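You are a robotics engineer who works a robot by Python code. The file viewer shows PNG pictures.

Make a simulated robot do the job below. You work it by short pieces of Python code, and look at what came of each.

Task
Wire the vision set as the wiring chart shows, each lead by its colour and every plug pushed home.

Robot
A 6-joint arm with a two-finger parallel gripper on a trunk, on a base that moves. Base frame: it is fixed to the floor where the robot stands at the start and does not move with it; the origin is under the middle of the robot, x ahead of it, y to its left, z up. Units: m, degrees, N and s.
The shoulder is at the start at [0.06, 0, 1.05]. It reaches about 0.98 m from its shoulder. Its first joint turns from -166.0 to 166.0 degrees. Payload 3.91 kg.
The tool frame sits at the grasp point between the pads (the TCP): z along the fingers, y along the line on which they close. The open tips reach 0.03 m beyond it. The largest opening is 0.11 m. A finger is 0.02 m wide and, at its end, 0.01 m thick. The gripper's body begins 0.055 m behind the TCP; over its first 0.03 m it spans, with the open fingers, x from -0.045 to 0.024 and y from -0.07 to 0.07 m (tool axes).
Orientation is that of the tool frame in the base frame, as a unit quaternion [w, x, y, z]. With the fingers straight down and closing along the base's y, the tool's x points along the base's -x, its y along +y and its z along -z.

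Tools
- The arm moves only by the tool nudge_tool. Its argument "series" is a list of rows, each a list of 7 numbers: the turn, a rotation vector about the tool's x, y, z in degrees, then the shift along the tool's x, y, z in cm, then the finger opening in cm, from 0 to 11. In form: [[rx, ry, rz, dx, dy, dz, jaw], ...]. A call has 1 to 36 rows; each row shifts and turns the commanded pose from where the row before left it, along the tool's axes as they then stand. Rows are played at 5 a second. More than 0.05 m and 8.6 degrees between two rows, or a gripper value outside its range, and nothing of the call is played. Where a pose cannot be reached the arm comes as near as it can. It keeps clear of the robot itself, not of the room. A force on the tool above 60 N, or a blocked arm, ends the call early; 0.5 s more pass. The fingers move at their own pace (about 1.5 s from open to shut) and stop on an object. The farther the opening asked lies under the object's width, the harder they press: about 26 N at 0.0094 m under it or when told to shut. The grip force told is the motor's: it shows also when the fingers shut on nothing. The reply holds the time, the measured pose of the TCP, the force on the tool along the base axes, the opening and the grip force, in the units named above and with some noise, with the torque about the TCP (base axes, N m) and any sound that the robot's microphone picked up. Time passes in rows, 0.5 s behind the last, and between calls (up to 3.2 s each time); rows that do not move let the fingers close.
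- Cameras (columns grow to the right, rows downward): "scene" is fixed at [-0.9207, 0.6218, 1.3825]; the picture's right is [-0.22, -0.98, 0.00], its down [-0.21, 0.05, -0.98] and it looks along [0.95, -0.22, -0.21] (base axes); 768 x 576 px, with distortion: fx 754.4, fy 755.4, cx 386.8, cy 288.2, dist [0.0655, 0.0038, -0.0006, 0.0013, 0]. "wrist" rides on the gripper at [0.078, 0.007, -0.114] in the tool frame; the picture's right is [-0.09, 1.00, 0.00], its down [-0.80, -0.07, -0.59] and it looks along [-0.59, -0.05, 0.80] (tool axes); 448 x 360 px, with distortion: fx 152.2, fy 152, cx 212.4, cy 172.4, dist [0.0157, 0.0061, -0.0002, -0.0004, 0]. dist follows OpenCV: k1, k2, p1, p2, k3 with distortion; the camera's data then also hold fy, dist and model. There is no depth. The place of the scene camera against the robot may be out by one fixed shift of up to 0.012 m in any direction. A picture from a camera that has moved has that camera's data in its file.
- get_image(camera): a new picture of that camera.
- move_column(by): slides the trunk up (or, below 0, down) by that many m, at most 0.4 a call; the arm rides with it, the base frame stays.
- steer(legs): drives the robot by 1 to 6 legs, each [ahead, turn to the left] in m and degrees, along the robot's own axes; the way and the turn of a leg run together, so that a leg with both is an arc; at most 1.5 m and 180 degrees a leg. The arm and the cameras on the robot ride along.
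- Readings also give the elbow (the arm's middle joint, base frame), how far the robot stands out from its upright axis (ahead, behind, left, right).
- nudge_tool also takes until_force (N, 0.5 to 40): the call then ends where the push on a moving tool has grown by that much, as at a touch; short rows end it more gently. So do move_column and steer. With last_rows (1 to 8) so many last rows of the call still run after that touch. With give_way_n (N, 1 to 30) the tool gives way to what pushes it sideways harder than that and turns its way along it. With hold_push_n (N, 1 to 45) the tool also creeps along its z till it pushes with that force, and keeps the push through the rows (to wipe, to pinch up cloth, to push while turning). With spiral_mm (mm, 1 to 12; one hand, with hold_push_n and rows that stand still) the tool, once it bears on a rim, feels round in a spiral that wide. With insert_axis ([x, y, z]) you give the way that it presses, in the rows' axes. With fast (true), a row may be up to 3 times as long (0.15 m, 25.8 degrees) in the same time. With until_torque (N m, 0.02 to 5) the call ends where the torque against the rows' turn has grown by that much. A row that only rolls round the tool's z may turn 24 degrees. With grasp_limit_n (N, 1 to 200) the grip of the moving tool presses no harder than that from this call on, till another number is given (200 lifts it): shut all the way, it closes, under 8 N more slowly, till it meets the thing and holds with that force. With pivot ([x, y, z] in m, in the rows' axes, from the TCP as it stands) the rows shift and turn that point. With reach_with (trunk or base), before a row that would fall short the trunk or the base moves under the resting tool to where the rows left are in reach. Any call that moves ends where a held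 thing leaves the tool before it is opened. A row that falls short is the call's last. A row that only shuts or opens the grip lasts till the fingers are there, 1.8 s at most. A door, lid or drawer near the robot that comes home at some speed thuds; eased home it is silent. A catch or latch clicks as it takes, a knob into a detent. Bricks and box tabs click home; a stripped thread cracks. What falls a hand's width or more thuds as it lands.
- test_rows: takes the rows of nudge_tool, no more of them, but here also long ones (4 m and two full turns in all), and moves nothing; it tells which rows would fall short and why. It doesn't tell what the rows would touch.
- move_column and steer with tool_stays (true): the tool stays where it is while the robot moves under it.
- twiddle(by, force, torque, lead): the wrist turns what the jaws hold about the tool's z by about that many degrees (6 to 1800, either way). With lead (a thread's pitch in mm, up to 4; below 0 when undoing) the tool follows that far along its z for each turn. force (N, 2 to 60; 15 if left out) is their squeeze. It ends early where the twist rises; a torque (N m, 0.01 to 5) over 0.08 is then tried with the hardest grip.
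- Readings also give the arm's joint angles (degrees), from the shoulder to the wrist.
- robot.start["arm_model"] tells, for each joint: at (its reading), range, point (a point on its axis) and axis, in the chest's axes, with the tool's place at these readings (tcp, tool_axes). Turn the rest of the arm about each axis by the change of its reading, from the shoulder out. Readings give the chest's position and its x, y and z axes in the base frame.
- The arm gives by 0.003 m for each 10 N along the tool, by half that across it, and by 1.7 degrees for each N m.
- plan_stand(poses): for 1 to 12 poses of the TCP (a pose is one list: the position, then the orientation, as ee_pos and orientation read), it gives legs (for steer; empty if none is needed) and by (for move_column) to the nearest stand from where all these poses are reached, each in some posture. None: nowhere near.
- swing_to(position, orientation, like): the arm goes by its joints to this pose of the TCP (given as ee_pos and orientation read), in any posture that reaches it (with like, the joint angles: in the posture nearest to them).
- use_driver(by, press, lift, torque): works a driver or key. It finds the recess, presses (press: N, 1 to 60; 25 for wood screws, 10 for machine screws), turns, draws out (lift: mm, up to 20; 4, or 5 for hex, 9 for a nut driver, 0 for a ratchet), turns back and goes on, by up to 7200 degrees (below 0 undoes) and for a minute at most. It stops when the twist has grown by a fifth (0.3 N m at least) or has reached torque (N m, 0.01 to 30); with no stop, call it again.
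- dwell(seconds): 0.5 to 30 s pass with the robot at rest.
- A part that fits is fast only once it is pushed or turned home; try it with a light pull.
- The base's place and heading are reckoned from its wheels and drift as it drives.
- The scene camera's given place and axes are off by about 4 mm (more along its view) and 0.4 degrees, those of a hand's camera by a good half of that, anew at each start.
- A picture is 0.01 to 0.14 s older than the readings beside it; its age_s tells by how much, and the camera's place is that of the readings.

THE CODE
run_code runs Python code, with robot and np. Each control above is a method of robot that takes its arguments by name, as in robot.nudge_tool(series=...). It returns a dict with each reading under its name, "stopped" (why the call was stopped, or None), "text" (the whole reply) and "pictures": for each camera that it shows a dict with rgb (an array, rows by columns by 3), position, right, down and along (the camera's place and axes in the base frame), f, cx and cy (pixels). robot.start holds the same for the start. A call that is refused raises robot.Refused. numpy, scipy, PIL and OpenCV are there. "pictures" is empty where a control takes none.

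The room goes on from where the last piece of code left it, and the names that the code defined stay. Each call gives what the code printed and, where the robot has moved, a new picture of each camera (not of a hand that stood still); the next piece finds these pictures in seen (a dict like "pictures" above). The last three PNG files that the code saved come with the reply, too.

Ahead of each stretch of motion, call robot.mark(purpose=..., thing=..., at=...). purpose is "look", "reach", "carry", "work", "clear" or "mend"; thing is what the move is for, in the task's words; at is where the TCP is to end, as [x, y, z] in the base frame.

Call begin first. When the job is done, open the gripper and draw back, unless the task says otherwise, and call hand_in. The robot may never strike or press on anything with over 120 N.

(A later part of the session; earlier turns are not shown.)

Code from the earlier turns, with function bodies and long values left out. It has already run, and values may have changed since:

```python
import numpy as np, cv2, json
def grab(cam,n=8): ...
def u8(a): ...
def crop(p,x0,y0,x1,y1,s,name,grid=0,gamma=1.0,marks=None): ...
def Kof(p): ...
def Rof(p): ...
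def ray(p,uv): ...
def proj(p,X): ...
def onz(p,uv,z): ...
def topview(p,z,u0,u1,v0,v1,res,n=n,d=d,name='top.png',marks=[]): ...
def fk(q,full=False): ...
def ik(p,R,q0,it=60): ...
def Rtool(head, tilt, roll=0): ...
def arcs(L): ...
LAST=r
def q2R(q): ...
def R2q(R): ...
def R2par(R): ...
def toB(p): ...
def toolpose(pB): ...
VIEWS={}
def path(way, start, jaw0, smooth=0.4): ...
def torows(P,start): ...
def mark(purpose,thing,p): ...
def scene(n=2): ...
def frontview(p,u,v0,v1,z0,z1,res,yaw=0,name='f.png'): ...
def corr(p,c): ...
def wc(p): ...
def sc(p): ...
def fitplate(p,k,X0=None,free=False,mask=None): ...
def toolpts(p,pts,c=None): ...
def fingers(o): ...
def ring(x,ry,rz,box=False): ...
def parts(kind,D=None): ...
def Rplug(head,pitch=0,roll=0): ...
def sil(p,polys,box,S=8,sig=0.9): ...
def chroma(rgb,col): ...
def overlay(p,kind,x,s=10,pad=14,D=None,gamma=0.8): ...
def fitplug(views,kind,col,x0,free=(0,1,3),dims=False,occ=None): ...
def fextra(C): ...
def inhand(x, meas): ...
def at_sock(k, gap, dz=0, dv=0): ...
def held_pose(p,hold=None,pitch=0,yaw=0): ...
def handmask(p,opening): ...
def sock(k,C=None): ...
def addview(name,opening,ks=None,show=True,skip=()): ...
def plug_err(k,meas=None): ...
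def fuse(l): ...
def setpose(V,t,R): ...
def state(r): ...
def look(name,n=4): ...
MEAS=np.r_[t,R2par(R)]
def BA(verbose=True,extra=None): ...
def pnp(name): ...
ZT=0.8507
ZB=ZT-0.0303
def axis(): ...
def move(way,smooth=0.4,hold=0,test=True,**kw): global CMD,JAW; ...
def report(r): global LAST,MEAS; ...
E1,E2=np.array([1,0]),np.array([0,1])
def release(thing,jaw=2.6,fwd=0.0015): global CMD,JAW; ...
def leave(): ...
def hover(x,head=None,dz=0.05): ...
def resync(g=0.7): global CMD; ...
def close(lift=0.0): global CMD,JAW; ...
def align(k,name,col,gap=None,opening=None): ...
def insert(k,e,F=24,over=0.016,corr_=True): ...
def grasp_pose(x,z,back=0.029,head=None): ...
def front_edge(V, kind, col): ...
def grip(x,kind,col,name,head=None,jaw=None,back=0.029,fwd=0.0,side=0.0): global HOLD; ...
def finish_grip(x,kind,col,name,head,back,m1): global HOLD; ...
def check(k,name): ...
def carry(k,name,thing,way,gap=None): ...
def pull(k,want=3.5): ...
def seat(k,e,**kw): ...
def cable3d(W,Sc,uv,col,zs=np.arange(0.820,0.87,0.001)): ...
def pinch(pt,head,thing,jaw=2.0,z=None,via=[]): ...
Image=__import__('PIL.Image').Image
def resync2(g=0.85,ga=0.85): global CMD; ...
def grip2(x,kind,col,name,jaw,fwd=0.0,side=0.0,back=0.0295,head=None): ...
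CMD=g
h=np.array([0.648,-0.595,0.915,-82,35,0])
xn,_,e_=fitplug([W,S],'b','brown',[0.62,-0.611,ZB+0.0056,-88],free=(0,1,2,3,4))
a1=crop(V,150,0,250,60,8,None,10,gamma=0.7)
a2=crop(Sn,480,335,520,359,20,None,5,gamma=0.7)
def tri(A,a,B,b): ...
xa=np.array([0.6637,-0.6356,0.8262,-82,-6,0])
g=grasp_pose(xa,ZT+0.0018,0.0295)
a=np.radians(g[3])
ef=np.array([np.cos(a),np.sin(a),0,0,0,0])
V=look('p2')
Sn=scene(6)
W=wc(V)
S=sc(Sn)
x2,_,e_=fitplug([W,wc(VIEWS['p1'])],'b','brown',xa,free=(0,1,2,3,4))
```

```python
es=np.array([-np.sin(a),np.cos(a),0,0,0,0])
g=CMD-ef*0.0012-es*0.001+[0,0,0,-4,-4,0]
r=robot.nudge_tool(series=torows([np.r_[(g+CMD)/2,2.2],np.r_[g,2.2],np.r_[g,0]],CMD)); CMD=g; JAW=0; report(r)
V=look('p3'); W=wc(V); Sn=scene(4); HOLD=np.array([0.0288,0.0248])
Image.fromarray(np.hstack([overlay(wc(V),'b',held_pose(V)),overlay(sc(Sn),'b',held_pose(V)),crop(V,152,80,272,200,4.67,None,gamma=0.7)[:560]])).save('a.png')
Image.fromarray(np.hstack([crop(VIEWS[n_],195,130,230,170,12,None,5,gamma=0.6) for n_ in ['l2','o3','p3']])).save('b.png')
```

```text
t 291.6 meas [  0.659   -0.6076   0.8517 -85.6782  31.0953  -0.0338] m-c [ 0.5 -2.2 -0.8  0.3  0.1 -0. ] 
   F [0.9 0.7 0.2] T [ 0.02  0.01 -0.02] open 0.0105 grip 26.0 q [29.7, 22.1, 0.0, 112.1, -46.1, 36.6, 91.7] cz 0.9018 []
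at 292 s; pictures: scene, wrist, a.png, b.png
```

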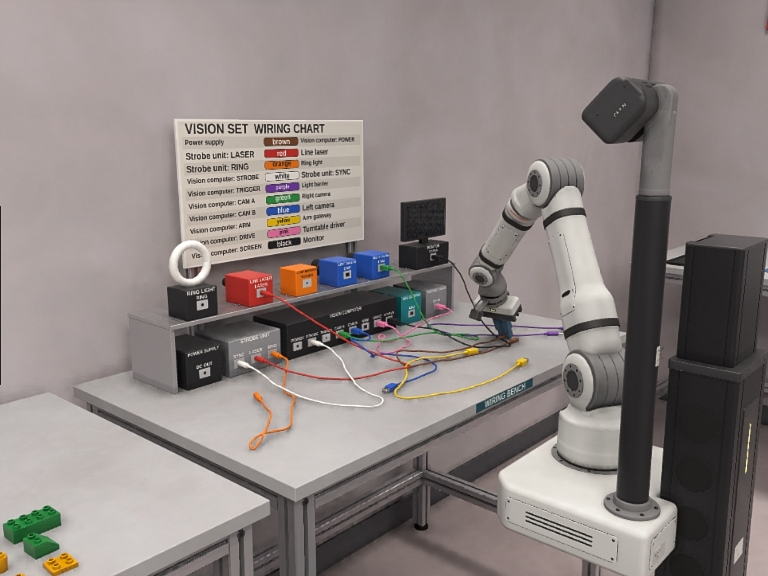

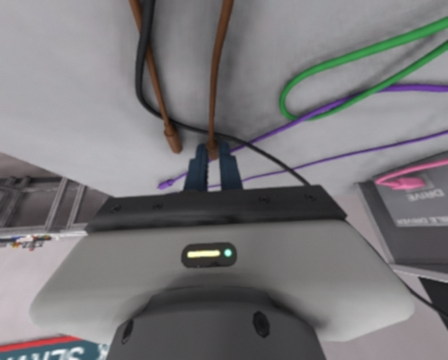

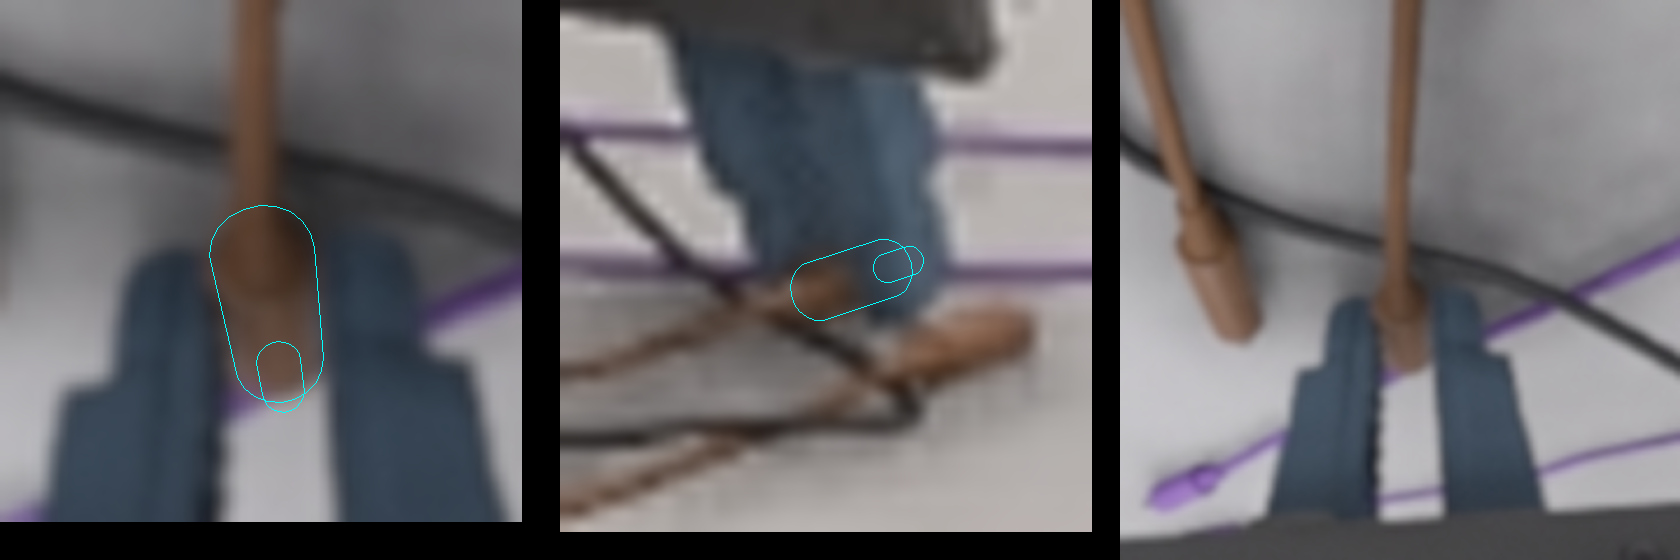

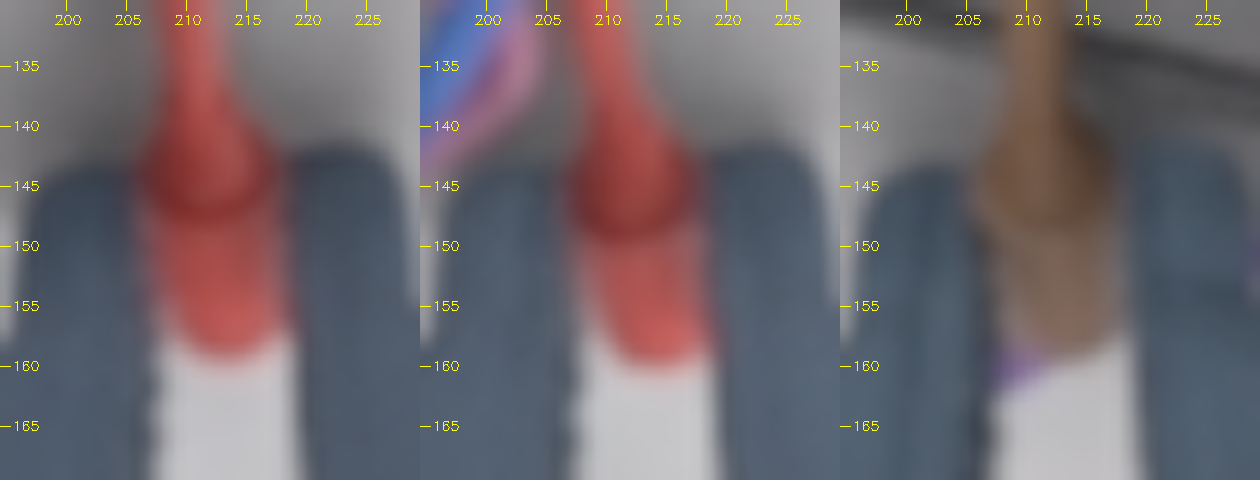

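```python
err=carry('DC','p4','brown plug',[(CMD+[0,0.002,0.03,0,2,0],0,0.06),(np.array([0.645,-0.56,0.97,-75,35,0]),0,0.12),(np.array([0.635,-0.42,1.07,-48,35,0]),0,0.16),(np.array([0.645,-0.22,1.11,-10,35,0]),0,0.16),(np.array([0.70,-0.03,1.06,20,35,0]),0,0.16),(np.array([0.80,0.085,0.95,14,35,0]),0,0.13),(at_sock('DC',0.045,0.016),0,0.09)])
Sn=scene(6); topview(sc(Sn),ZB+0.005,0.42,1.0,-0.88,0.33,0.0007,n=E1,d=E2,name='b.png')
```

```text
t 294.1 meas [  0.6428  -0.5305   0.9935 -68.6971  35.2257  -0.176 ] m-c [-0.  -1.4  1.6  0.4  0.2 -0.2] 
   F [0.3 0.2 0.6] T [-0.01 -0.03  0.03] open 0.0 grip 18.3 q [23.0, 1.9, 0.0, 116.0, -37.8, 42.6, 69.7] cz 0.9018 ['stopped in row 11: the held thing left the tool; the commanded pose is now the measured one']

   DC: gap 294.8 side -682.5 up 119.8 mm, yaw -67.7 pitch 0.2
   DC: gap 294.8 side -682.5 up 119.8 mm, yaw -67.7 pitch 0.2
at 294 s; pictures: scene, wrist, a.png, b.png
```

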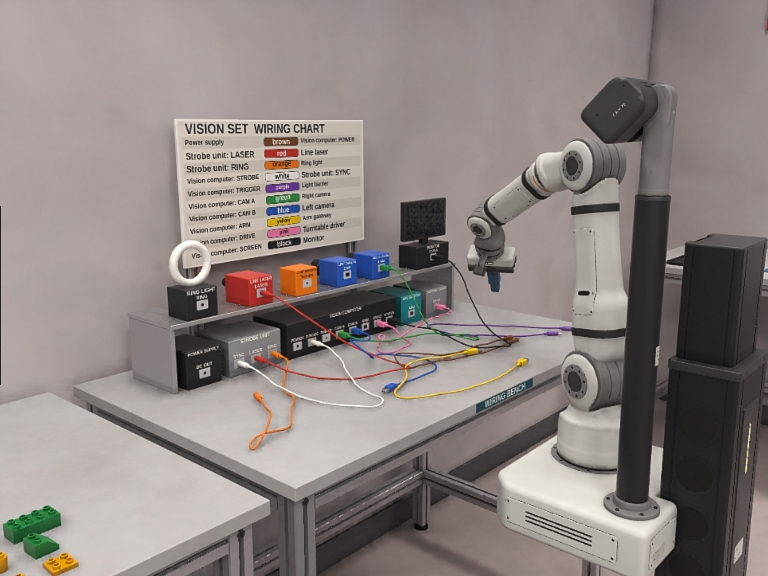

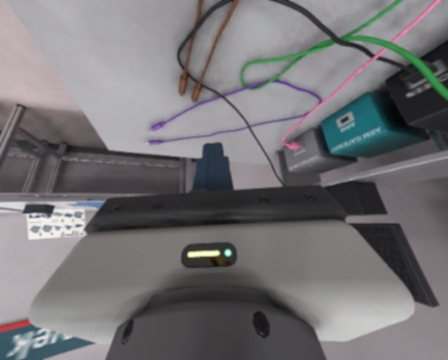

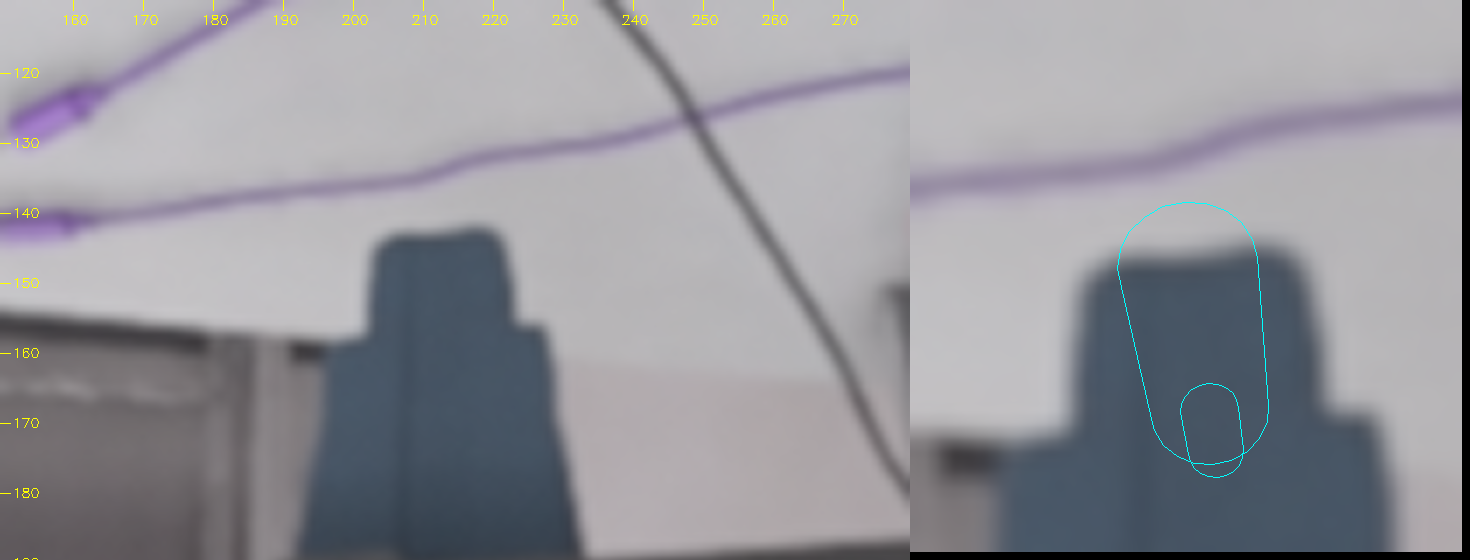

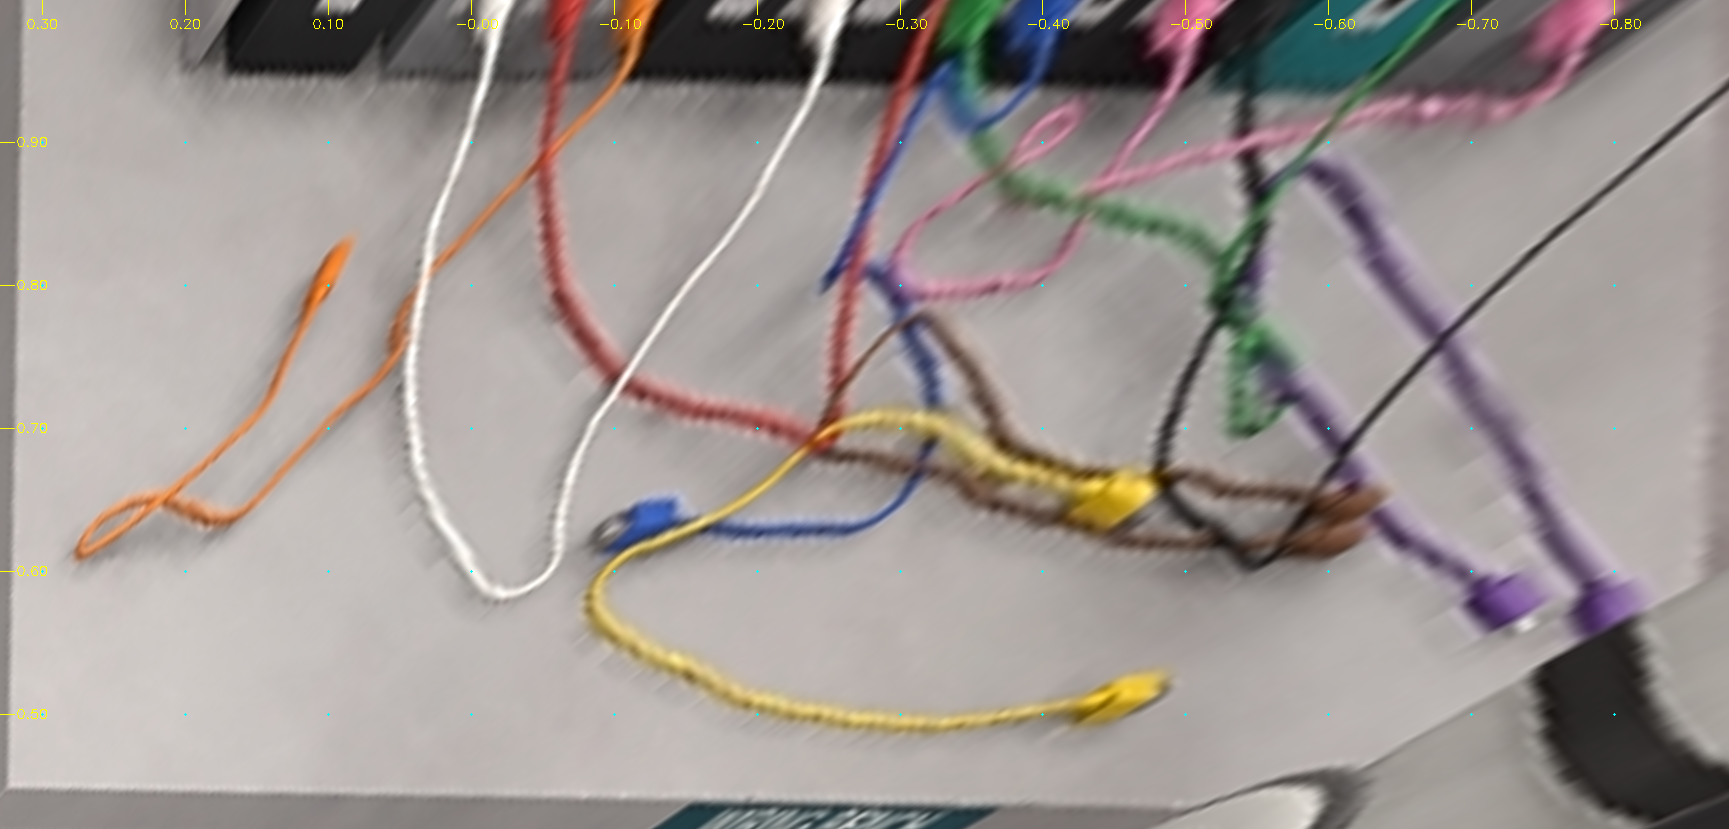

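```python
print(LAST['text'])
V=VIEWS['p4']; crop(V,150,0,330,130,8,'a.png',10,gamma=0.7); Sn=scene(10); crop(Sn,390,320,540,380,11,'c.png',10,gamma=0.8)
crop(VIEWS['p3'],110,0,290,180,6,'b.png',10,gamma=0.6)
```

```text
time_s: 294.1
ee_pos: [0.8319, -0.0551, 0.9937]
orientation: [0.29, 0.27, 0.914, -0.087]
wrist_force: [0.1, 0.3, 0.6]
ft_torque: [0.01, -0.03, 0.03]
opening: 0.0
gripper_force: 18.3
joint angles: [23.0, 1.9, 0.0, 116.0, -37.8, 42.6, 69.7]
elbow: [0.3973, -0.0659, 1.2976]
joints allow a turn about the tool's z of: [100.0, -240.0]
trunk travel left (down, up): [-0.326, 0.284]
robot x, y, heading: [0.2967, -0.1139, 35.6]
stands out: [0.515, 0.26, 0.263, 0.291]
chest position: [0.2974, -0.1129, 0.9018]
chest axes: [[0.8105, 0.5858, -0.0003], [-0.5858, 0.8105, -0.0002], [0.0001, 0.0004, 1.0]]
stopped in row 11: the held thing left the tool; the commanded pose is now the measured one
at 294 s; pictures: a.png, c.png, b.png
```

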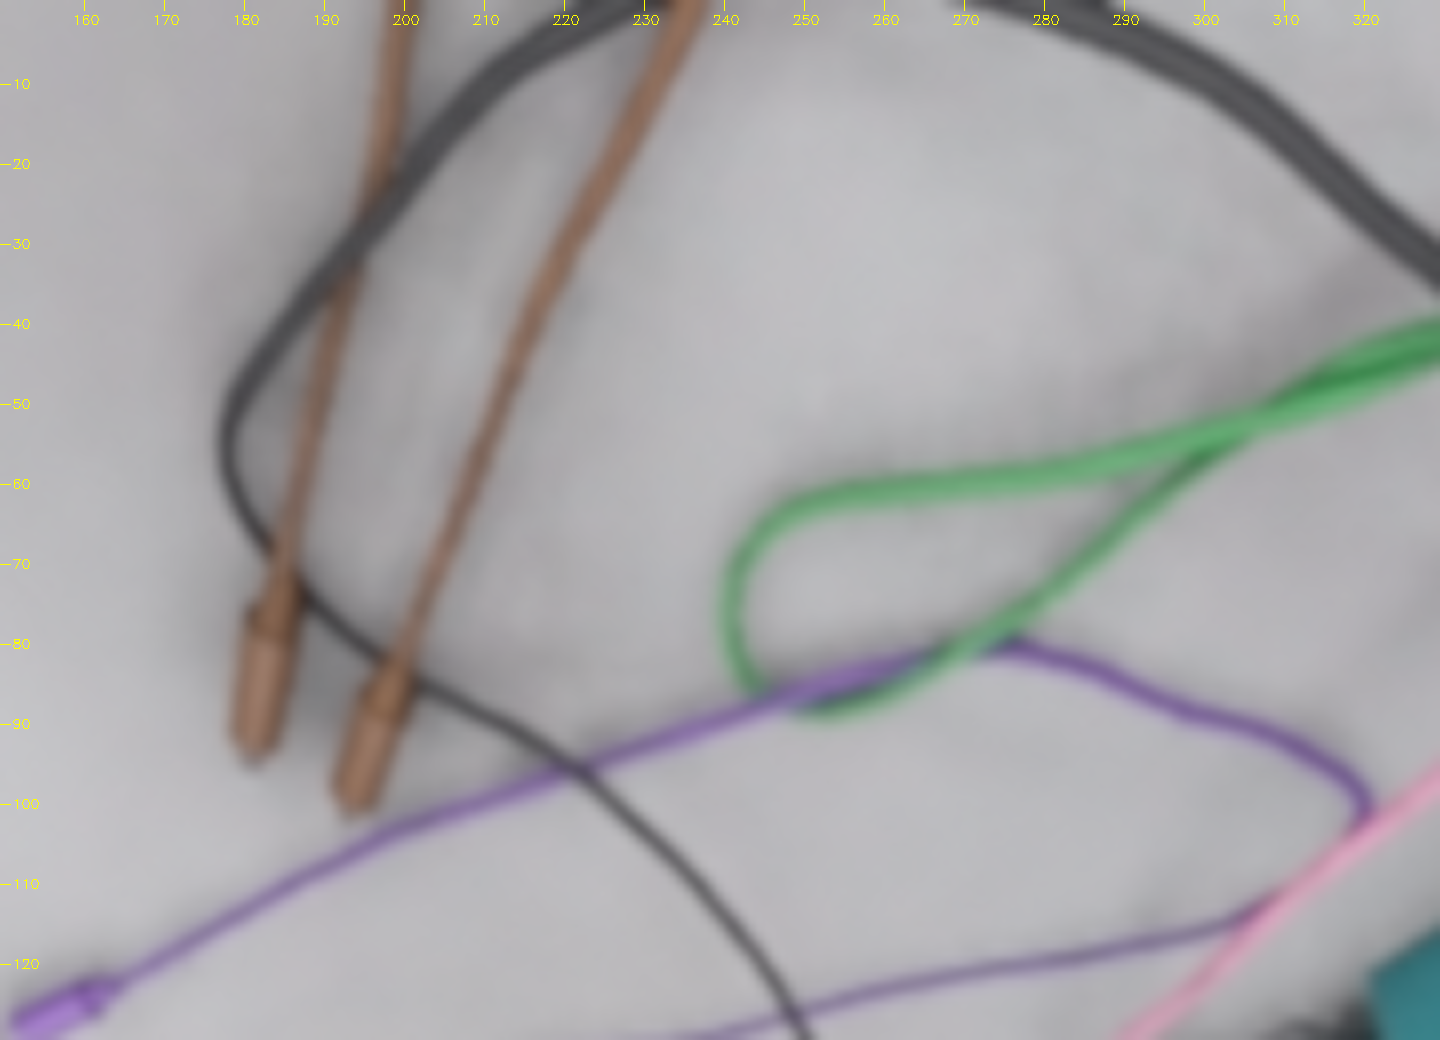

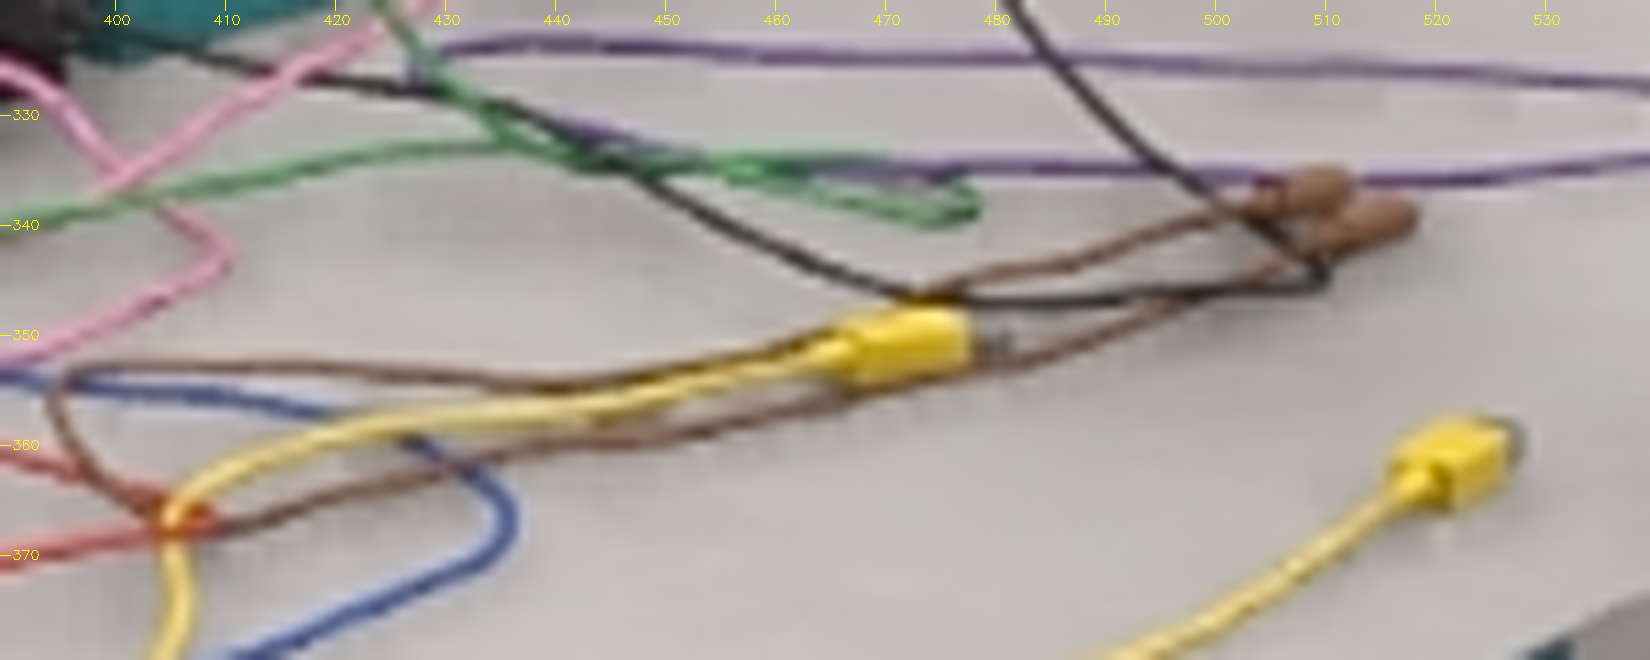

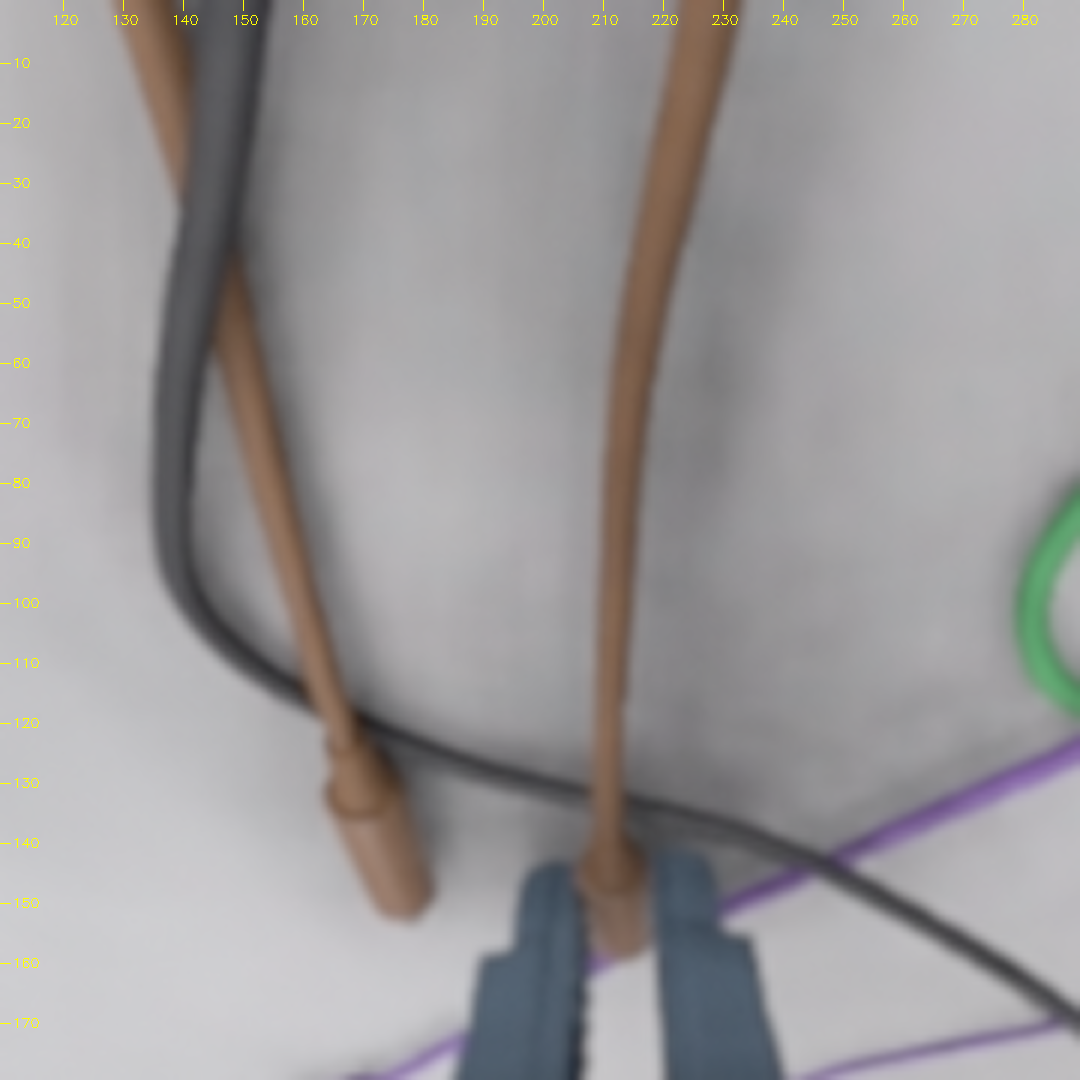

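```python
CMD=MEAS.copy(); JAW=0
W=wc(VIEWS['p4']); S=sc(Sn)
xa,_,e_=fitplug([W],'b','brown',[0.645,-0.625,ZB+0.0056,-92],free=(0,1,3)); print(xa,e_)
h=np.array([0.646,-0.596,0.895,-92,35,0]); mark('mend','brown plug',h)
r=move([(h+[0,0.012,0.03,4,0,0],1.8,0.12),(h,1.8,0.06)])
V=look('p5'); Sn=scene(6); W=wc(V); S=sc(Sn)
xa,_,e_=fitplug([W],'b','brown',xa,free=(0,1,3)); print(xa,e_)
xn,_,e_=fitplug([W],'b','brown',[0.622,-0.613,ZB+0.0056,-90],free=(0,1,3)); print(xn,e_)
Image.fromarray(np.hstack([overlay(W,'b',xa),overlay(S,'b',xa),crop(V,152,60,272,180,4.67,None,gamma=0.7)[:560]])).save('a.png')
topview(W,ZB+0.0055,0.58,0.72,-0.70,-0.52,0.00015,n=E1,d=E2,name='c.png')
```

```text
[  0.6446  -0.6244   0.826  -94.9135   0.       0.    ] 0.10107222134219065
t 296.6 meas [  0.6456  -0.5969   0.895  -92.0135  34.9736  -0.1088] m-c [-0.4 -0.9 -0.  -0.  -0.  -0.1] 
   F [0.2 0.1 0.2] T [-0.02  0.05 -0.02] open 0.018 grip 0.1 q [27.4, 17.7, 0.0, 112.2, -47.7, 44.6, 98.1] cz 0.9018 []
[  0.6456  -0.6236   0.826  -94.099    0.       0.    ] 0.036905129588568245
[  0.6229  -0.613    0.826  -91.7131   0.       0.    ] 0.025803738125594795
at 297 s; pictures: scene, wrist, a.png, c.png
```

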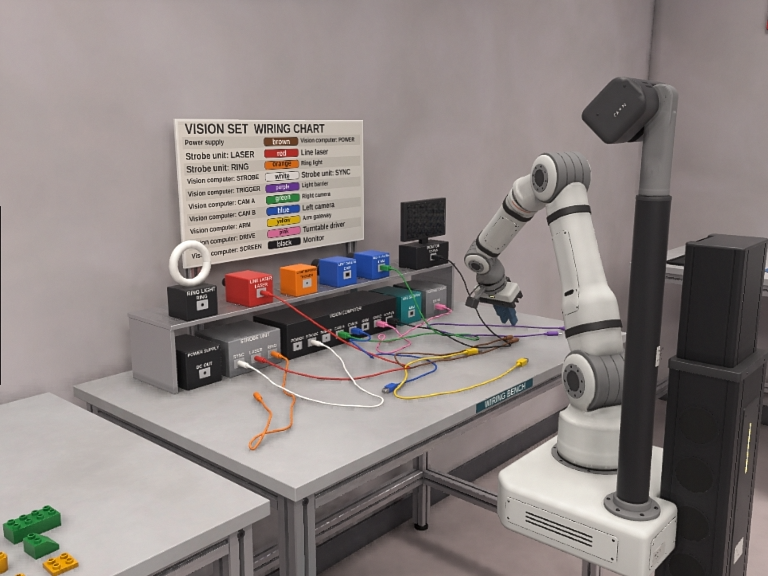

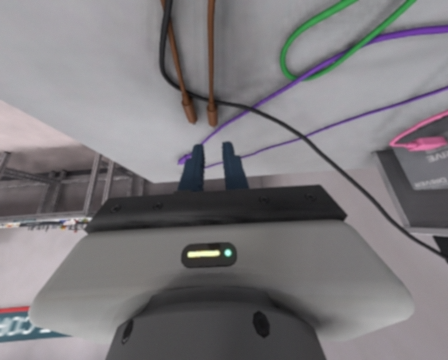

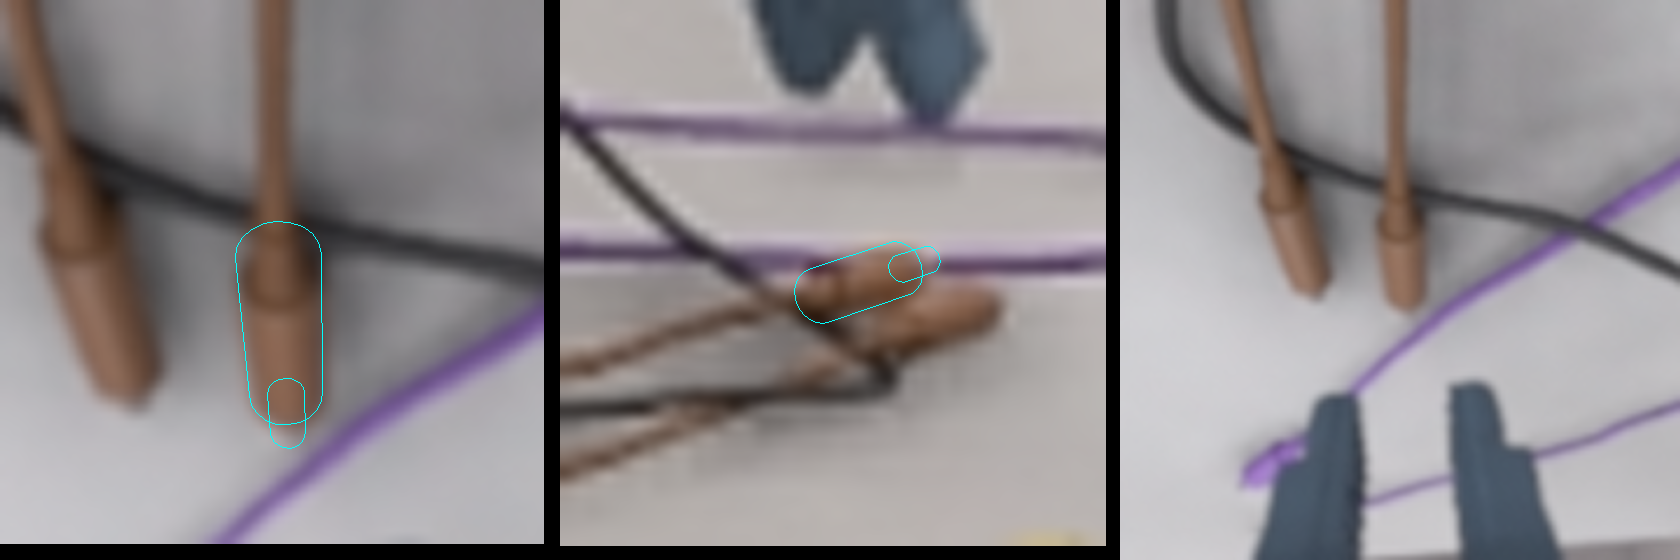

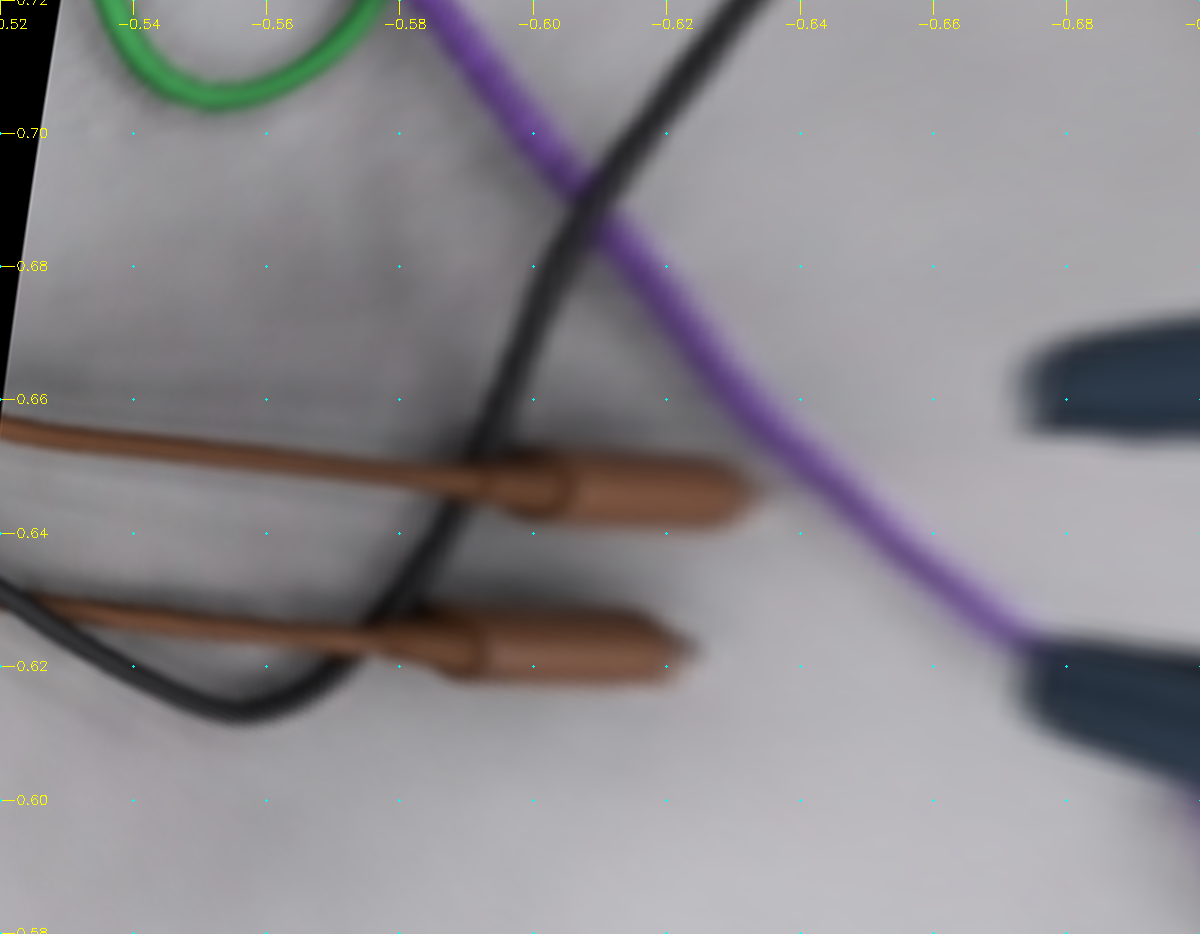

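```python
xa=np.array([0.6459,-0.6238,0.8260,-93.5,0,0]); resync2(0.7,0.7)
g=grasp_pose(xa,ZT+0.0010,0.0285); g[4]=33; a=np.radians(g[3]); ef=np.array([np.cos(a),np.sin(a),0,0,0,0]); es=np.array([-np.sin(a),np.cos(a),0,0,0,0])
g=g+es*0.0021; mark('mend','brown plug',g)
r=move([(g+[0,0,0.018,0,0,0],1.8,0.025),(g+[0,0,0.004,0,0,0],1.8,0.02),(g+[0,0,-0.003,0,0,0],1.8,0.006)],smooth=0.2,until_force=2.5); m1=MEAS.copy()
V=look('p6'); Sn=scene(4); W=wc(V); S=sc(Sn)
Image.fromarray(np.hstack([overlay(W,'b',xa),overlay(S,'b',xa),crop(V,172,110,252,190,7,None,10,gamma=0.6)[:560]])).save('a.png')
```

```text
t 300.4 meas [  0.6498  -0.595    0.8512 -93.5314  33.261    0.2045] m-c [ 0.1  0.5 -0.  -0.   0.3  0.2] 
   F [0.5 0.  0.6] T [-0.01 -0.    0.01] open 0.018 grip 0.3 q [27.4, 22.1, 0.0, 113.1, -49.3, 41.4, 103.4] cz 0.9018 ['stopped in row 16: the force on the tool changed by as much as was asked; the commanded pose now lies on the r']
at 300 s; pictures: scene, wrist, a.png
```

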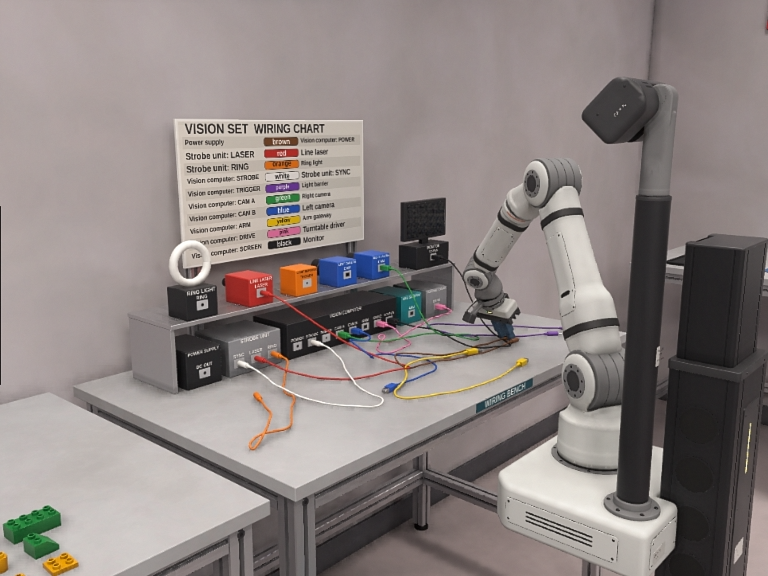

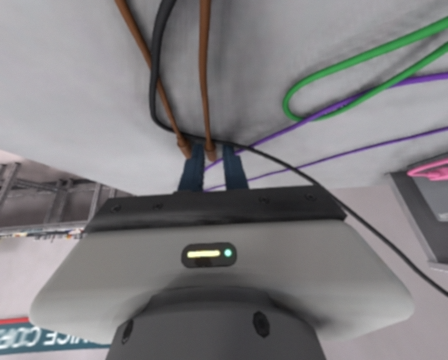

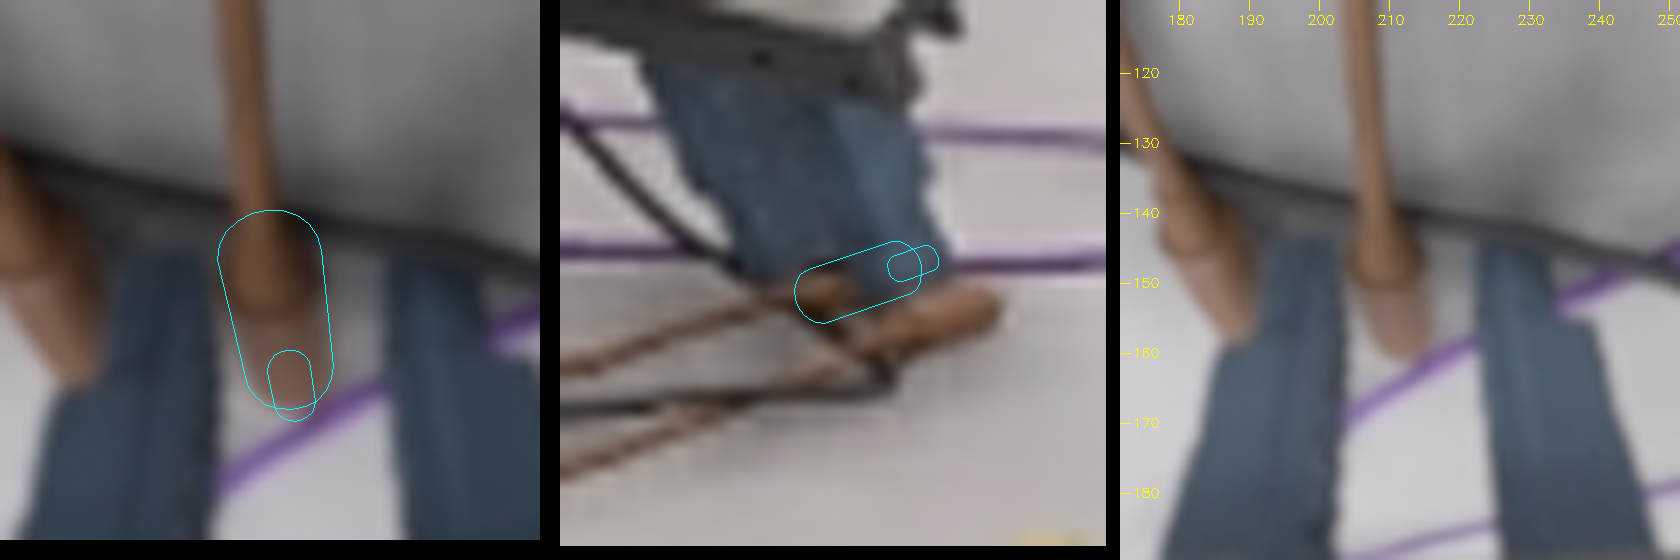

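```python
g=CMD+ef*0.003+[0,0,0.0003,0,-3,0]
r=robot.nudge_tool(series=torows([np.r_[g,1.8],np.r_[g,0]],CMD)); CMD=g; JAW=0; report(r)
V=look('p7')
mark('carry','brown plug',at_sock('DC',0.015))
r=move([(CMD+[0,0.0,0.025,0,2,0],0,0.03),(np.array([0.648,-0.585,0.925,-90,35,0]),0,0.05)])
V=look('p8'); Sn=scene(4)
Image.fromarray(np.hstack([crop(VIEWS[n_],195,130,230,170,12,None,5,gamma=0.6) for n_ in ['l2','p3','p7','p8']])).save('b.png')
crop(Sn,430,270,560,380,9,'a.png',10,gamma=0.8)
```

```text
t 301.2 meas [  0.6493  -0.5973   0.8511 -93.6425  30.3815   0.1664] m-c [-0.2  1.1 -0.4 -0.1  0.4  0.2] 
   F [-1.3  2.   2. ] T [0.02 0.08 0.03] open 0.0104 grip 26.4 q [28.6, 22.1, 0.0, 112.0, -44.2, 41.0, 98.0] cz 0.9019 []
t 304.0 meas [  0.6487  -0.5852   0.9238 -90.2389  35.0514   0.5236] m-c [ 0.7 -0.2 -1.2 -0.2  0.1  0.5] 
   F [-0.3 -0.6 -0.6] T [ 0.02 -0.03  0.  ] open 0.0104 grip 26.3 q [26.2, 14.5, 0.0, 111.6, -45.2, 46.4, 94.3] cz 0.9018 []
at 304 s; pictures: scene, wrist, b.png, a.png
```

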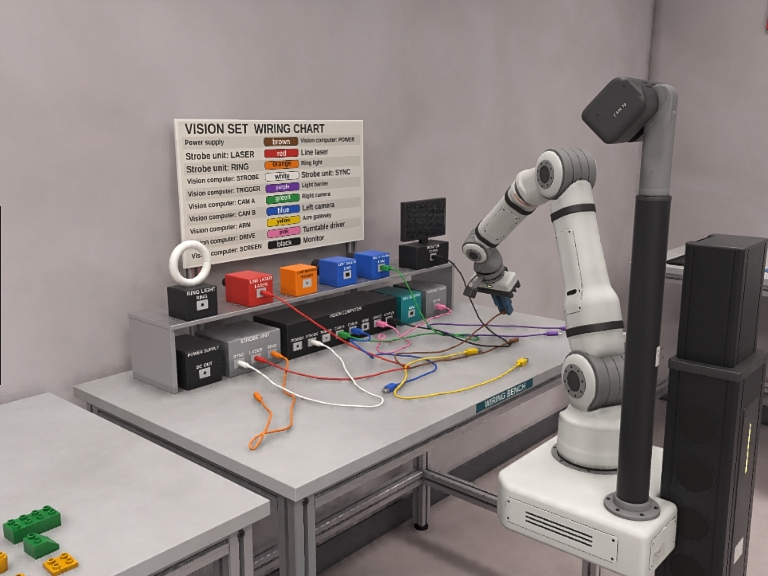

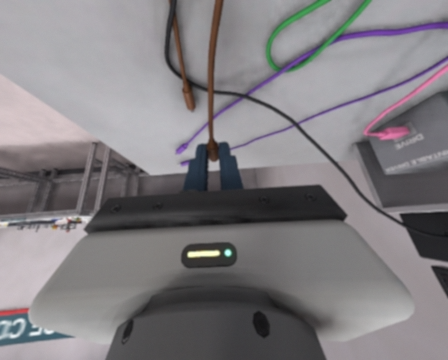

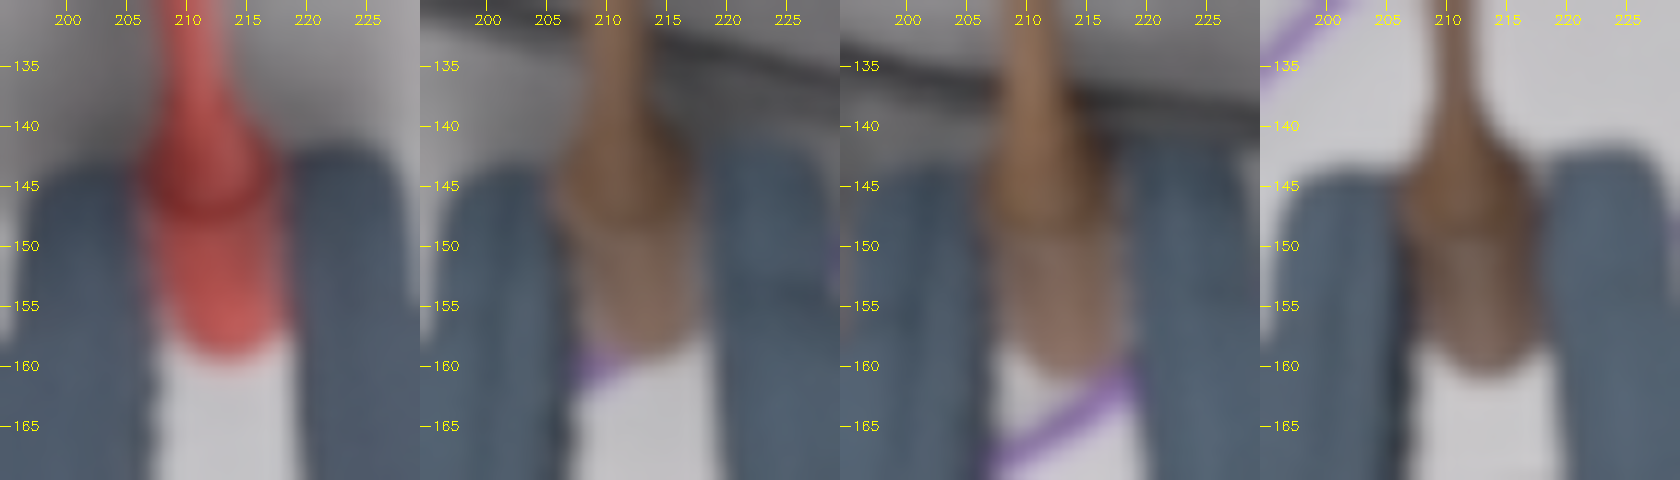

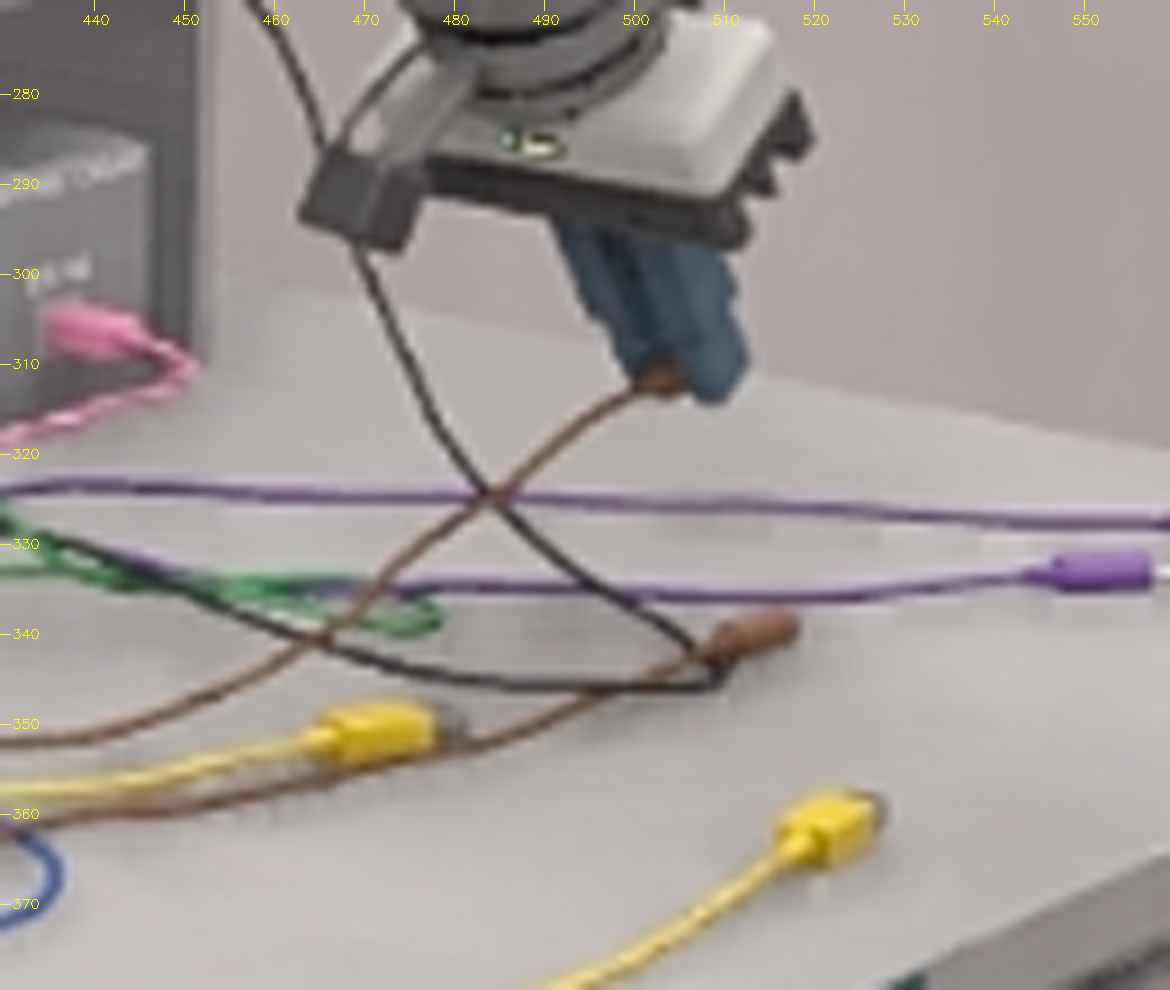

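```python
HOLD=np.array([0.0292,0.0236])
mark('carry','brown plug',at_sock('DC',0.015))
r=move([(np.array([0.645,-0.55,0.98,-75,35,0]),0,0.08),(np.array([0.635,-0.42,1.07,-48,35,0]),0,0.12),(np.array([0.645,-0.22,1.11,-10,35,0]),0,0.13),(np.array([0.70,-0.03,1.06,20,35,0]),0,0.13)])
V=look('p9'); Sn=scene(4); crop(Sn,220,200,540,420,5,'b.png',10,gamma=0.9)
Image.fromarray(np.hstack([crop(VIEWS[n_],195,130,230,170,12,None,5,gamma=0.6) for n_ in ['p8','p9']])).save('a.png')
```

```text
t 310.3 meas [ 0.7017 -0.0306  1.0585 19.5272 35.0704 -0.2347] m-c [ 1.7 -0.6 -1.5 -0.5  0.1 -0.2] 
   F [0.2 0.5 0.5] T [-0.02 -0.01  0.03] open 0.0104 grip 25.8 q [-28.9, 0.5, 0.0, 107.0, -9.2, 38.2, 14.9] cz 0.9018 []
at 310 s; pictures: scene, wrist, b.png, a.png
```

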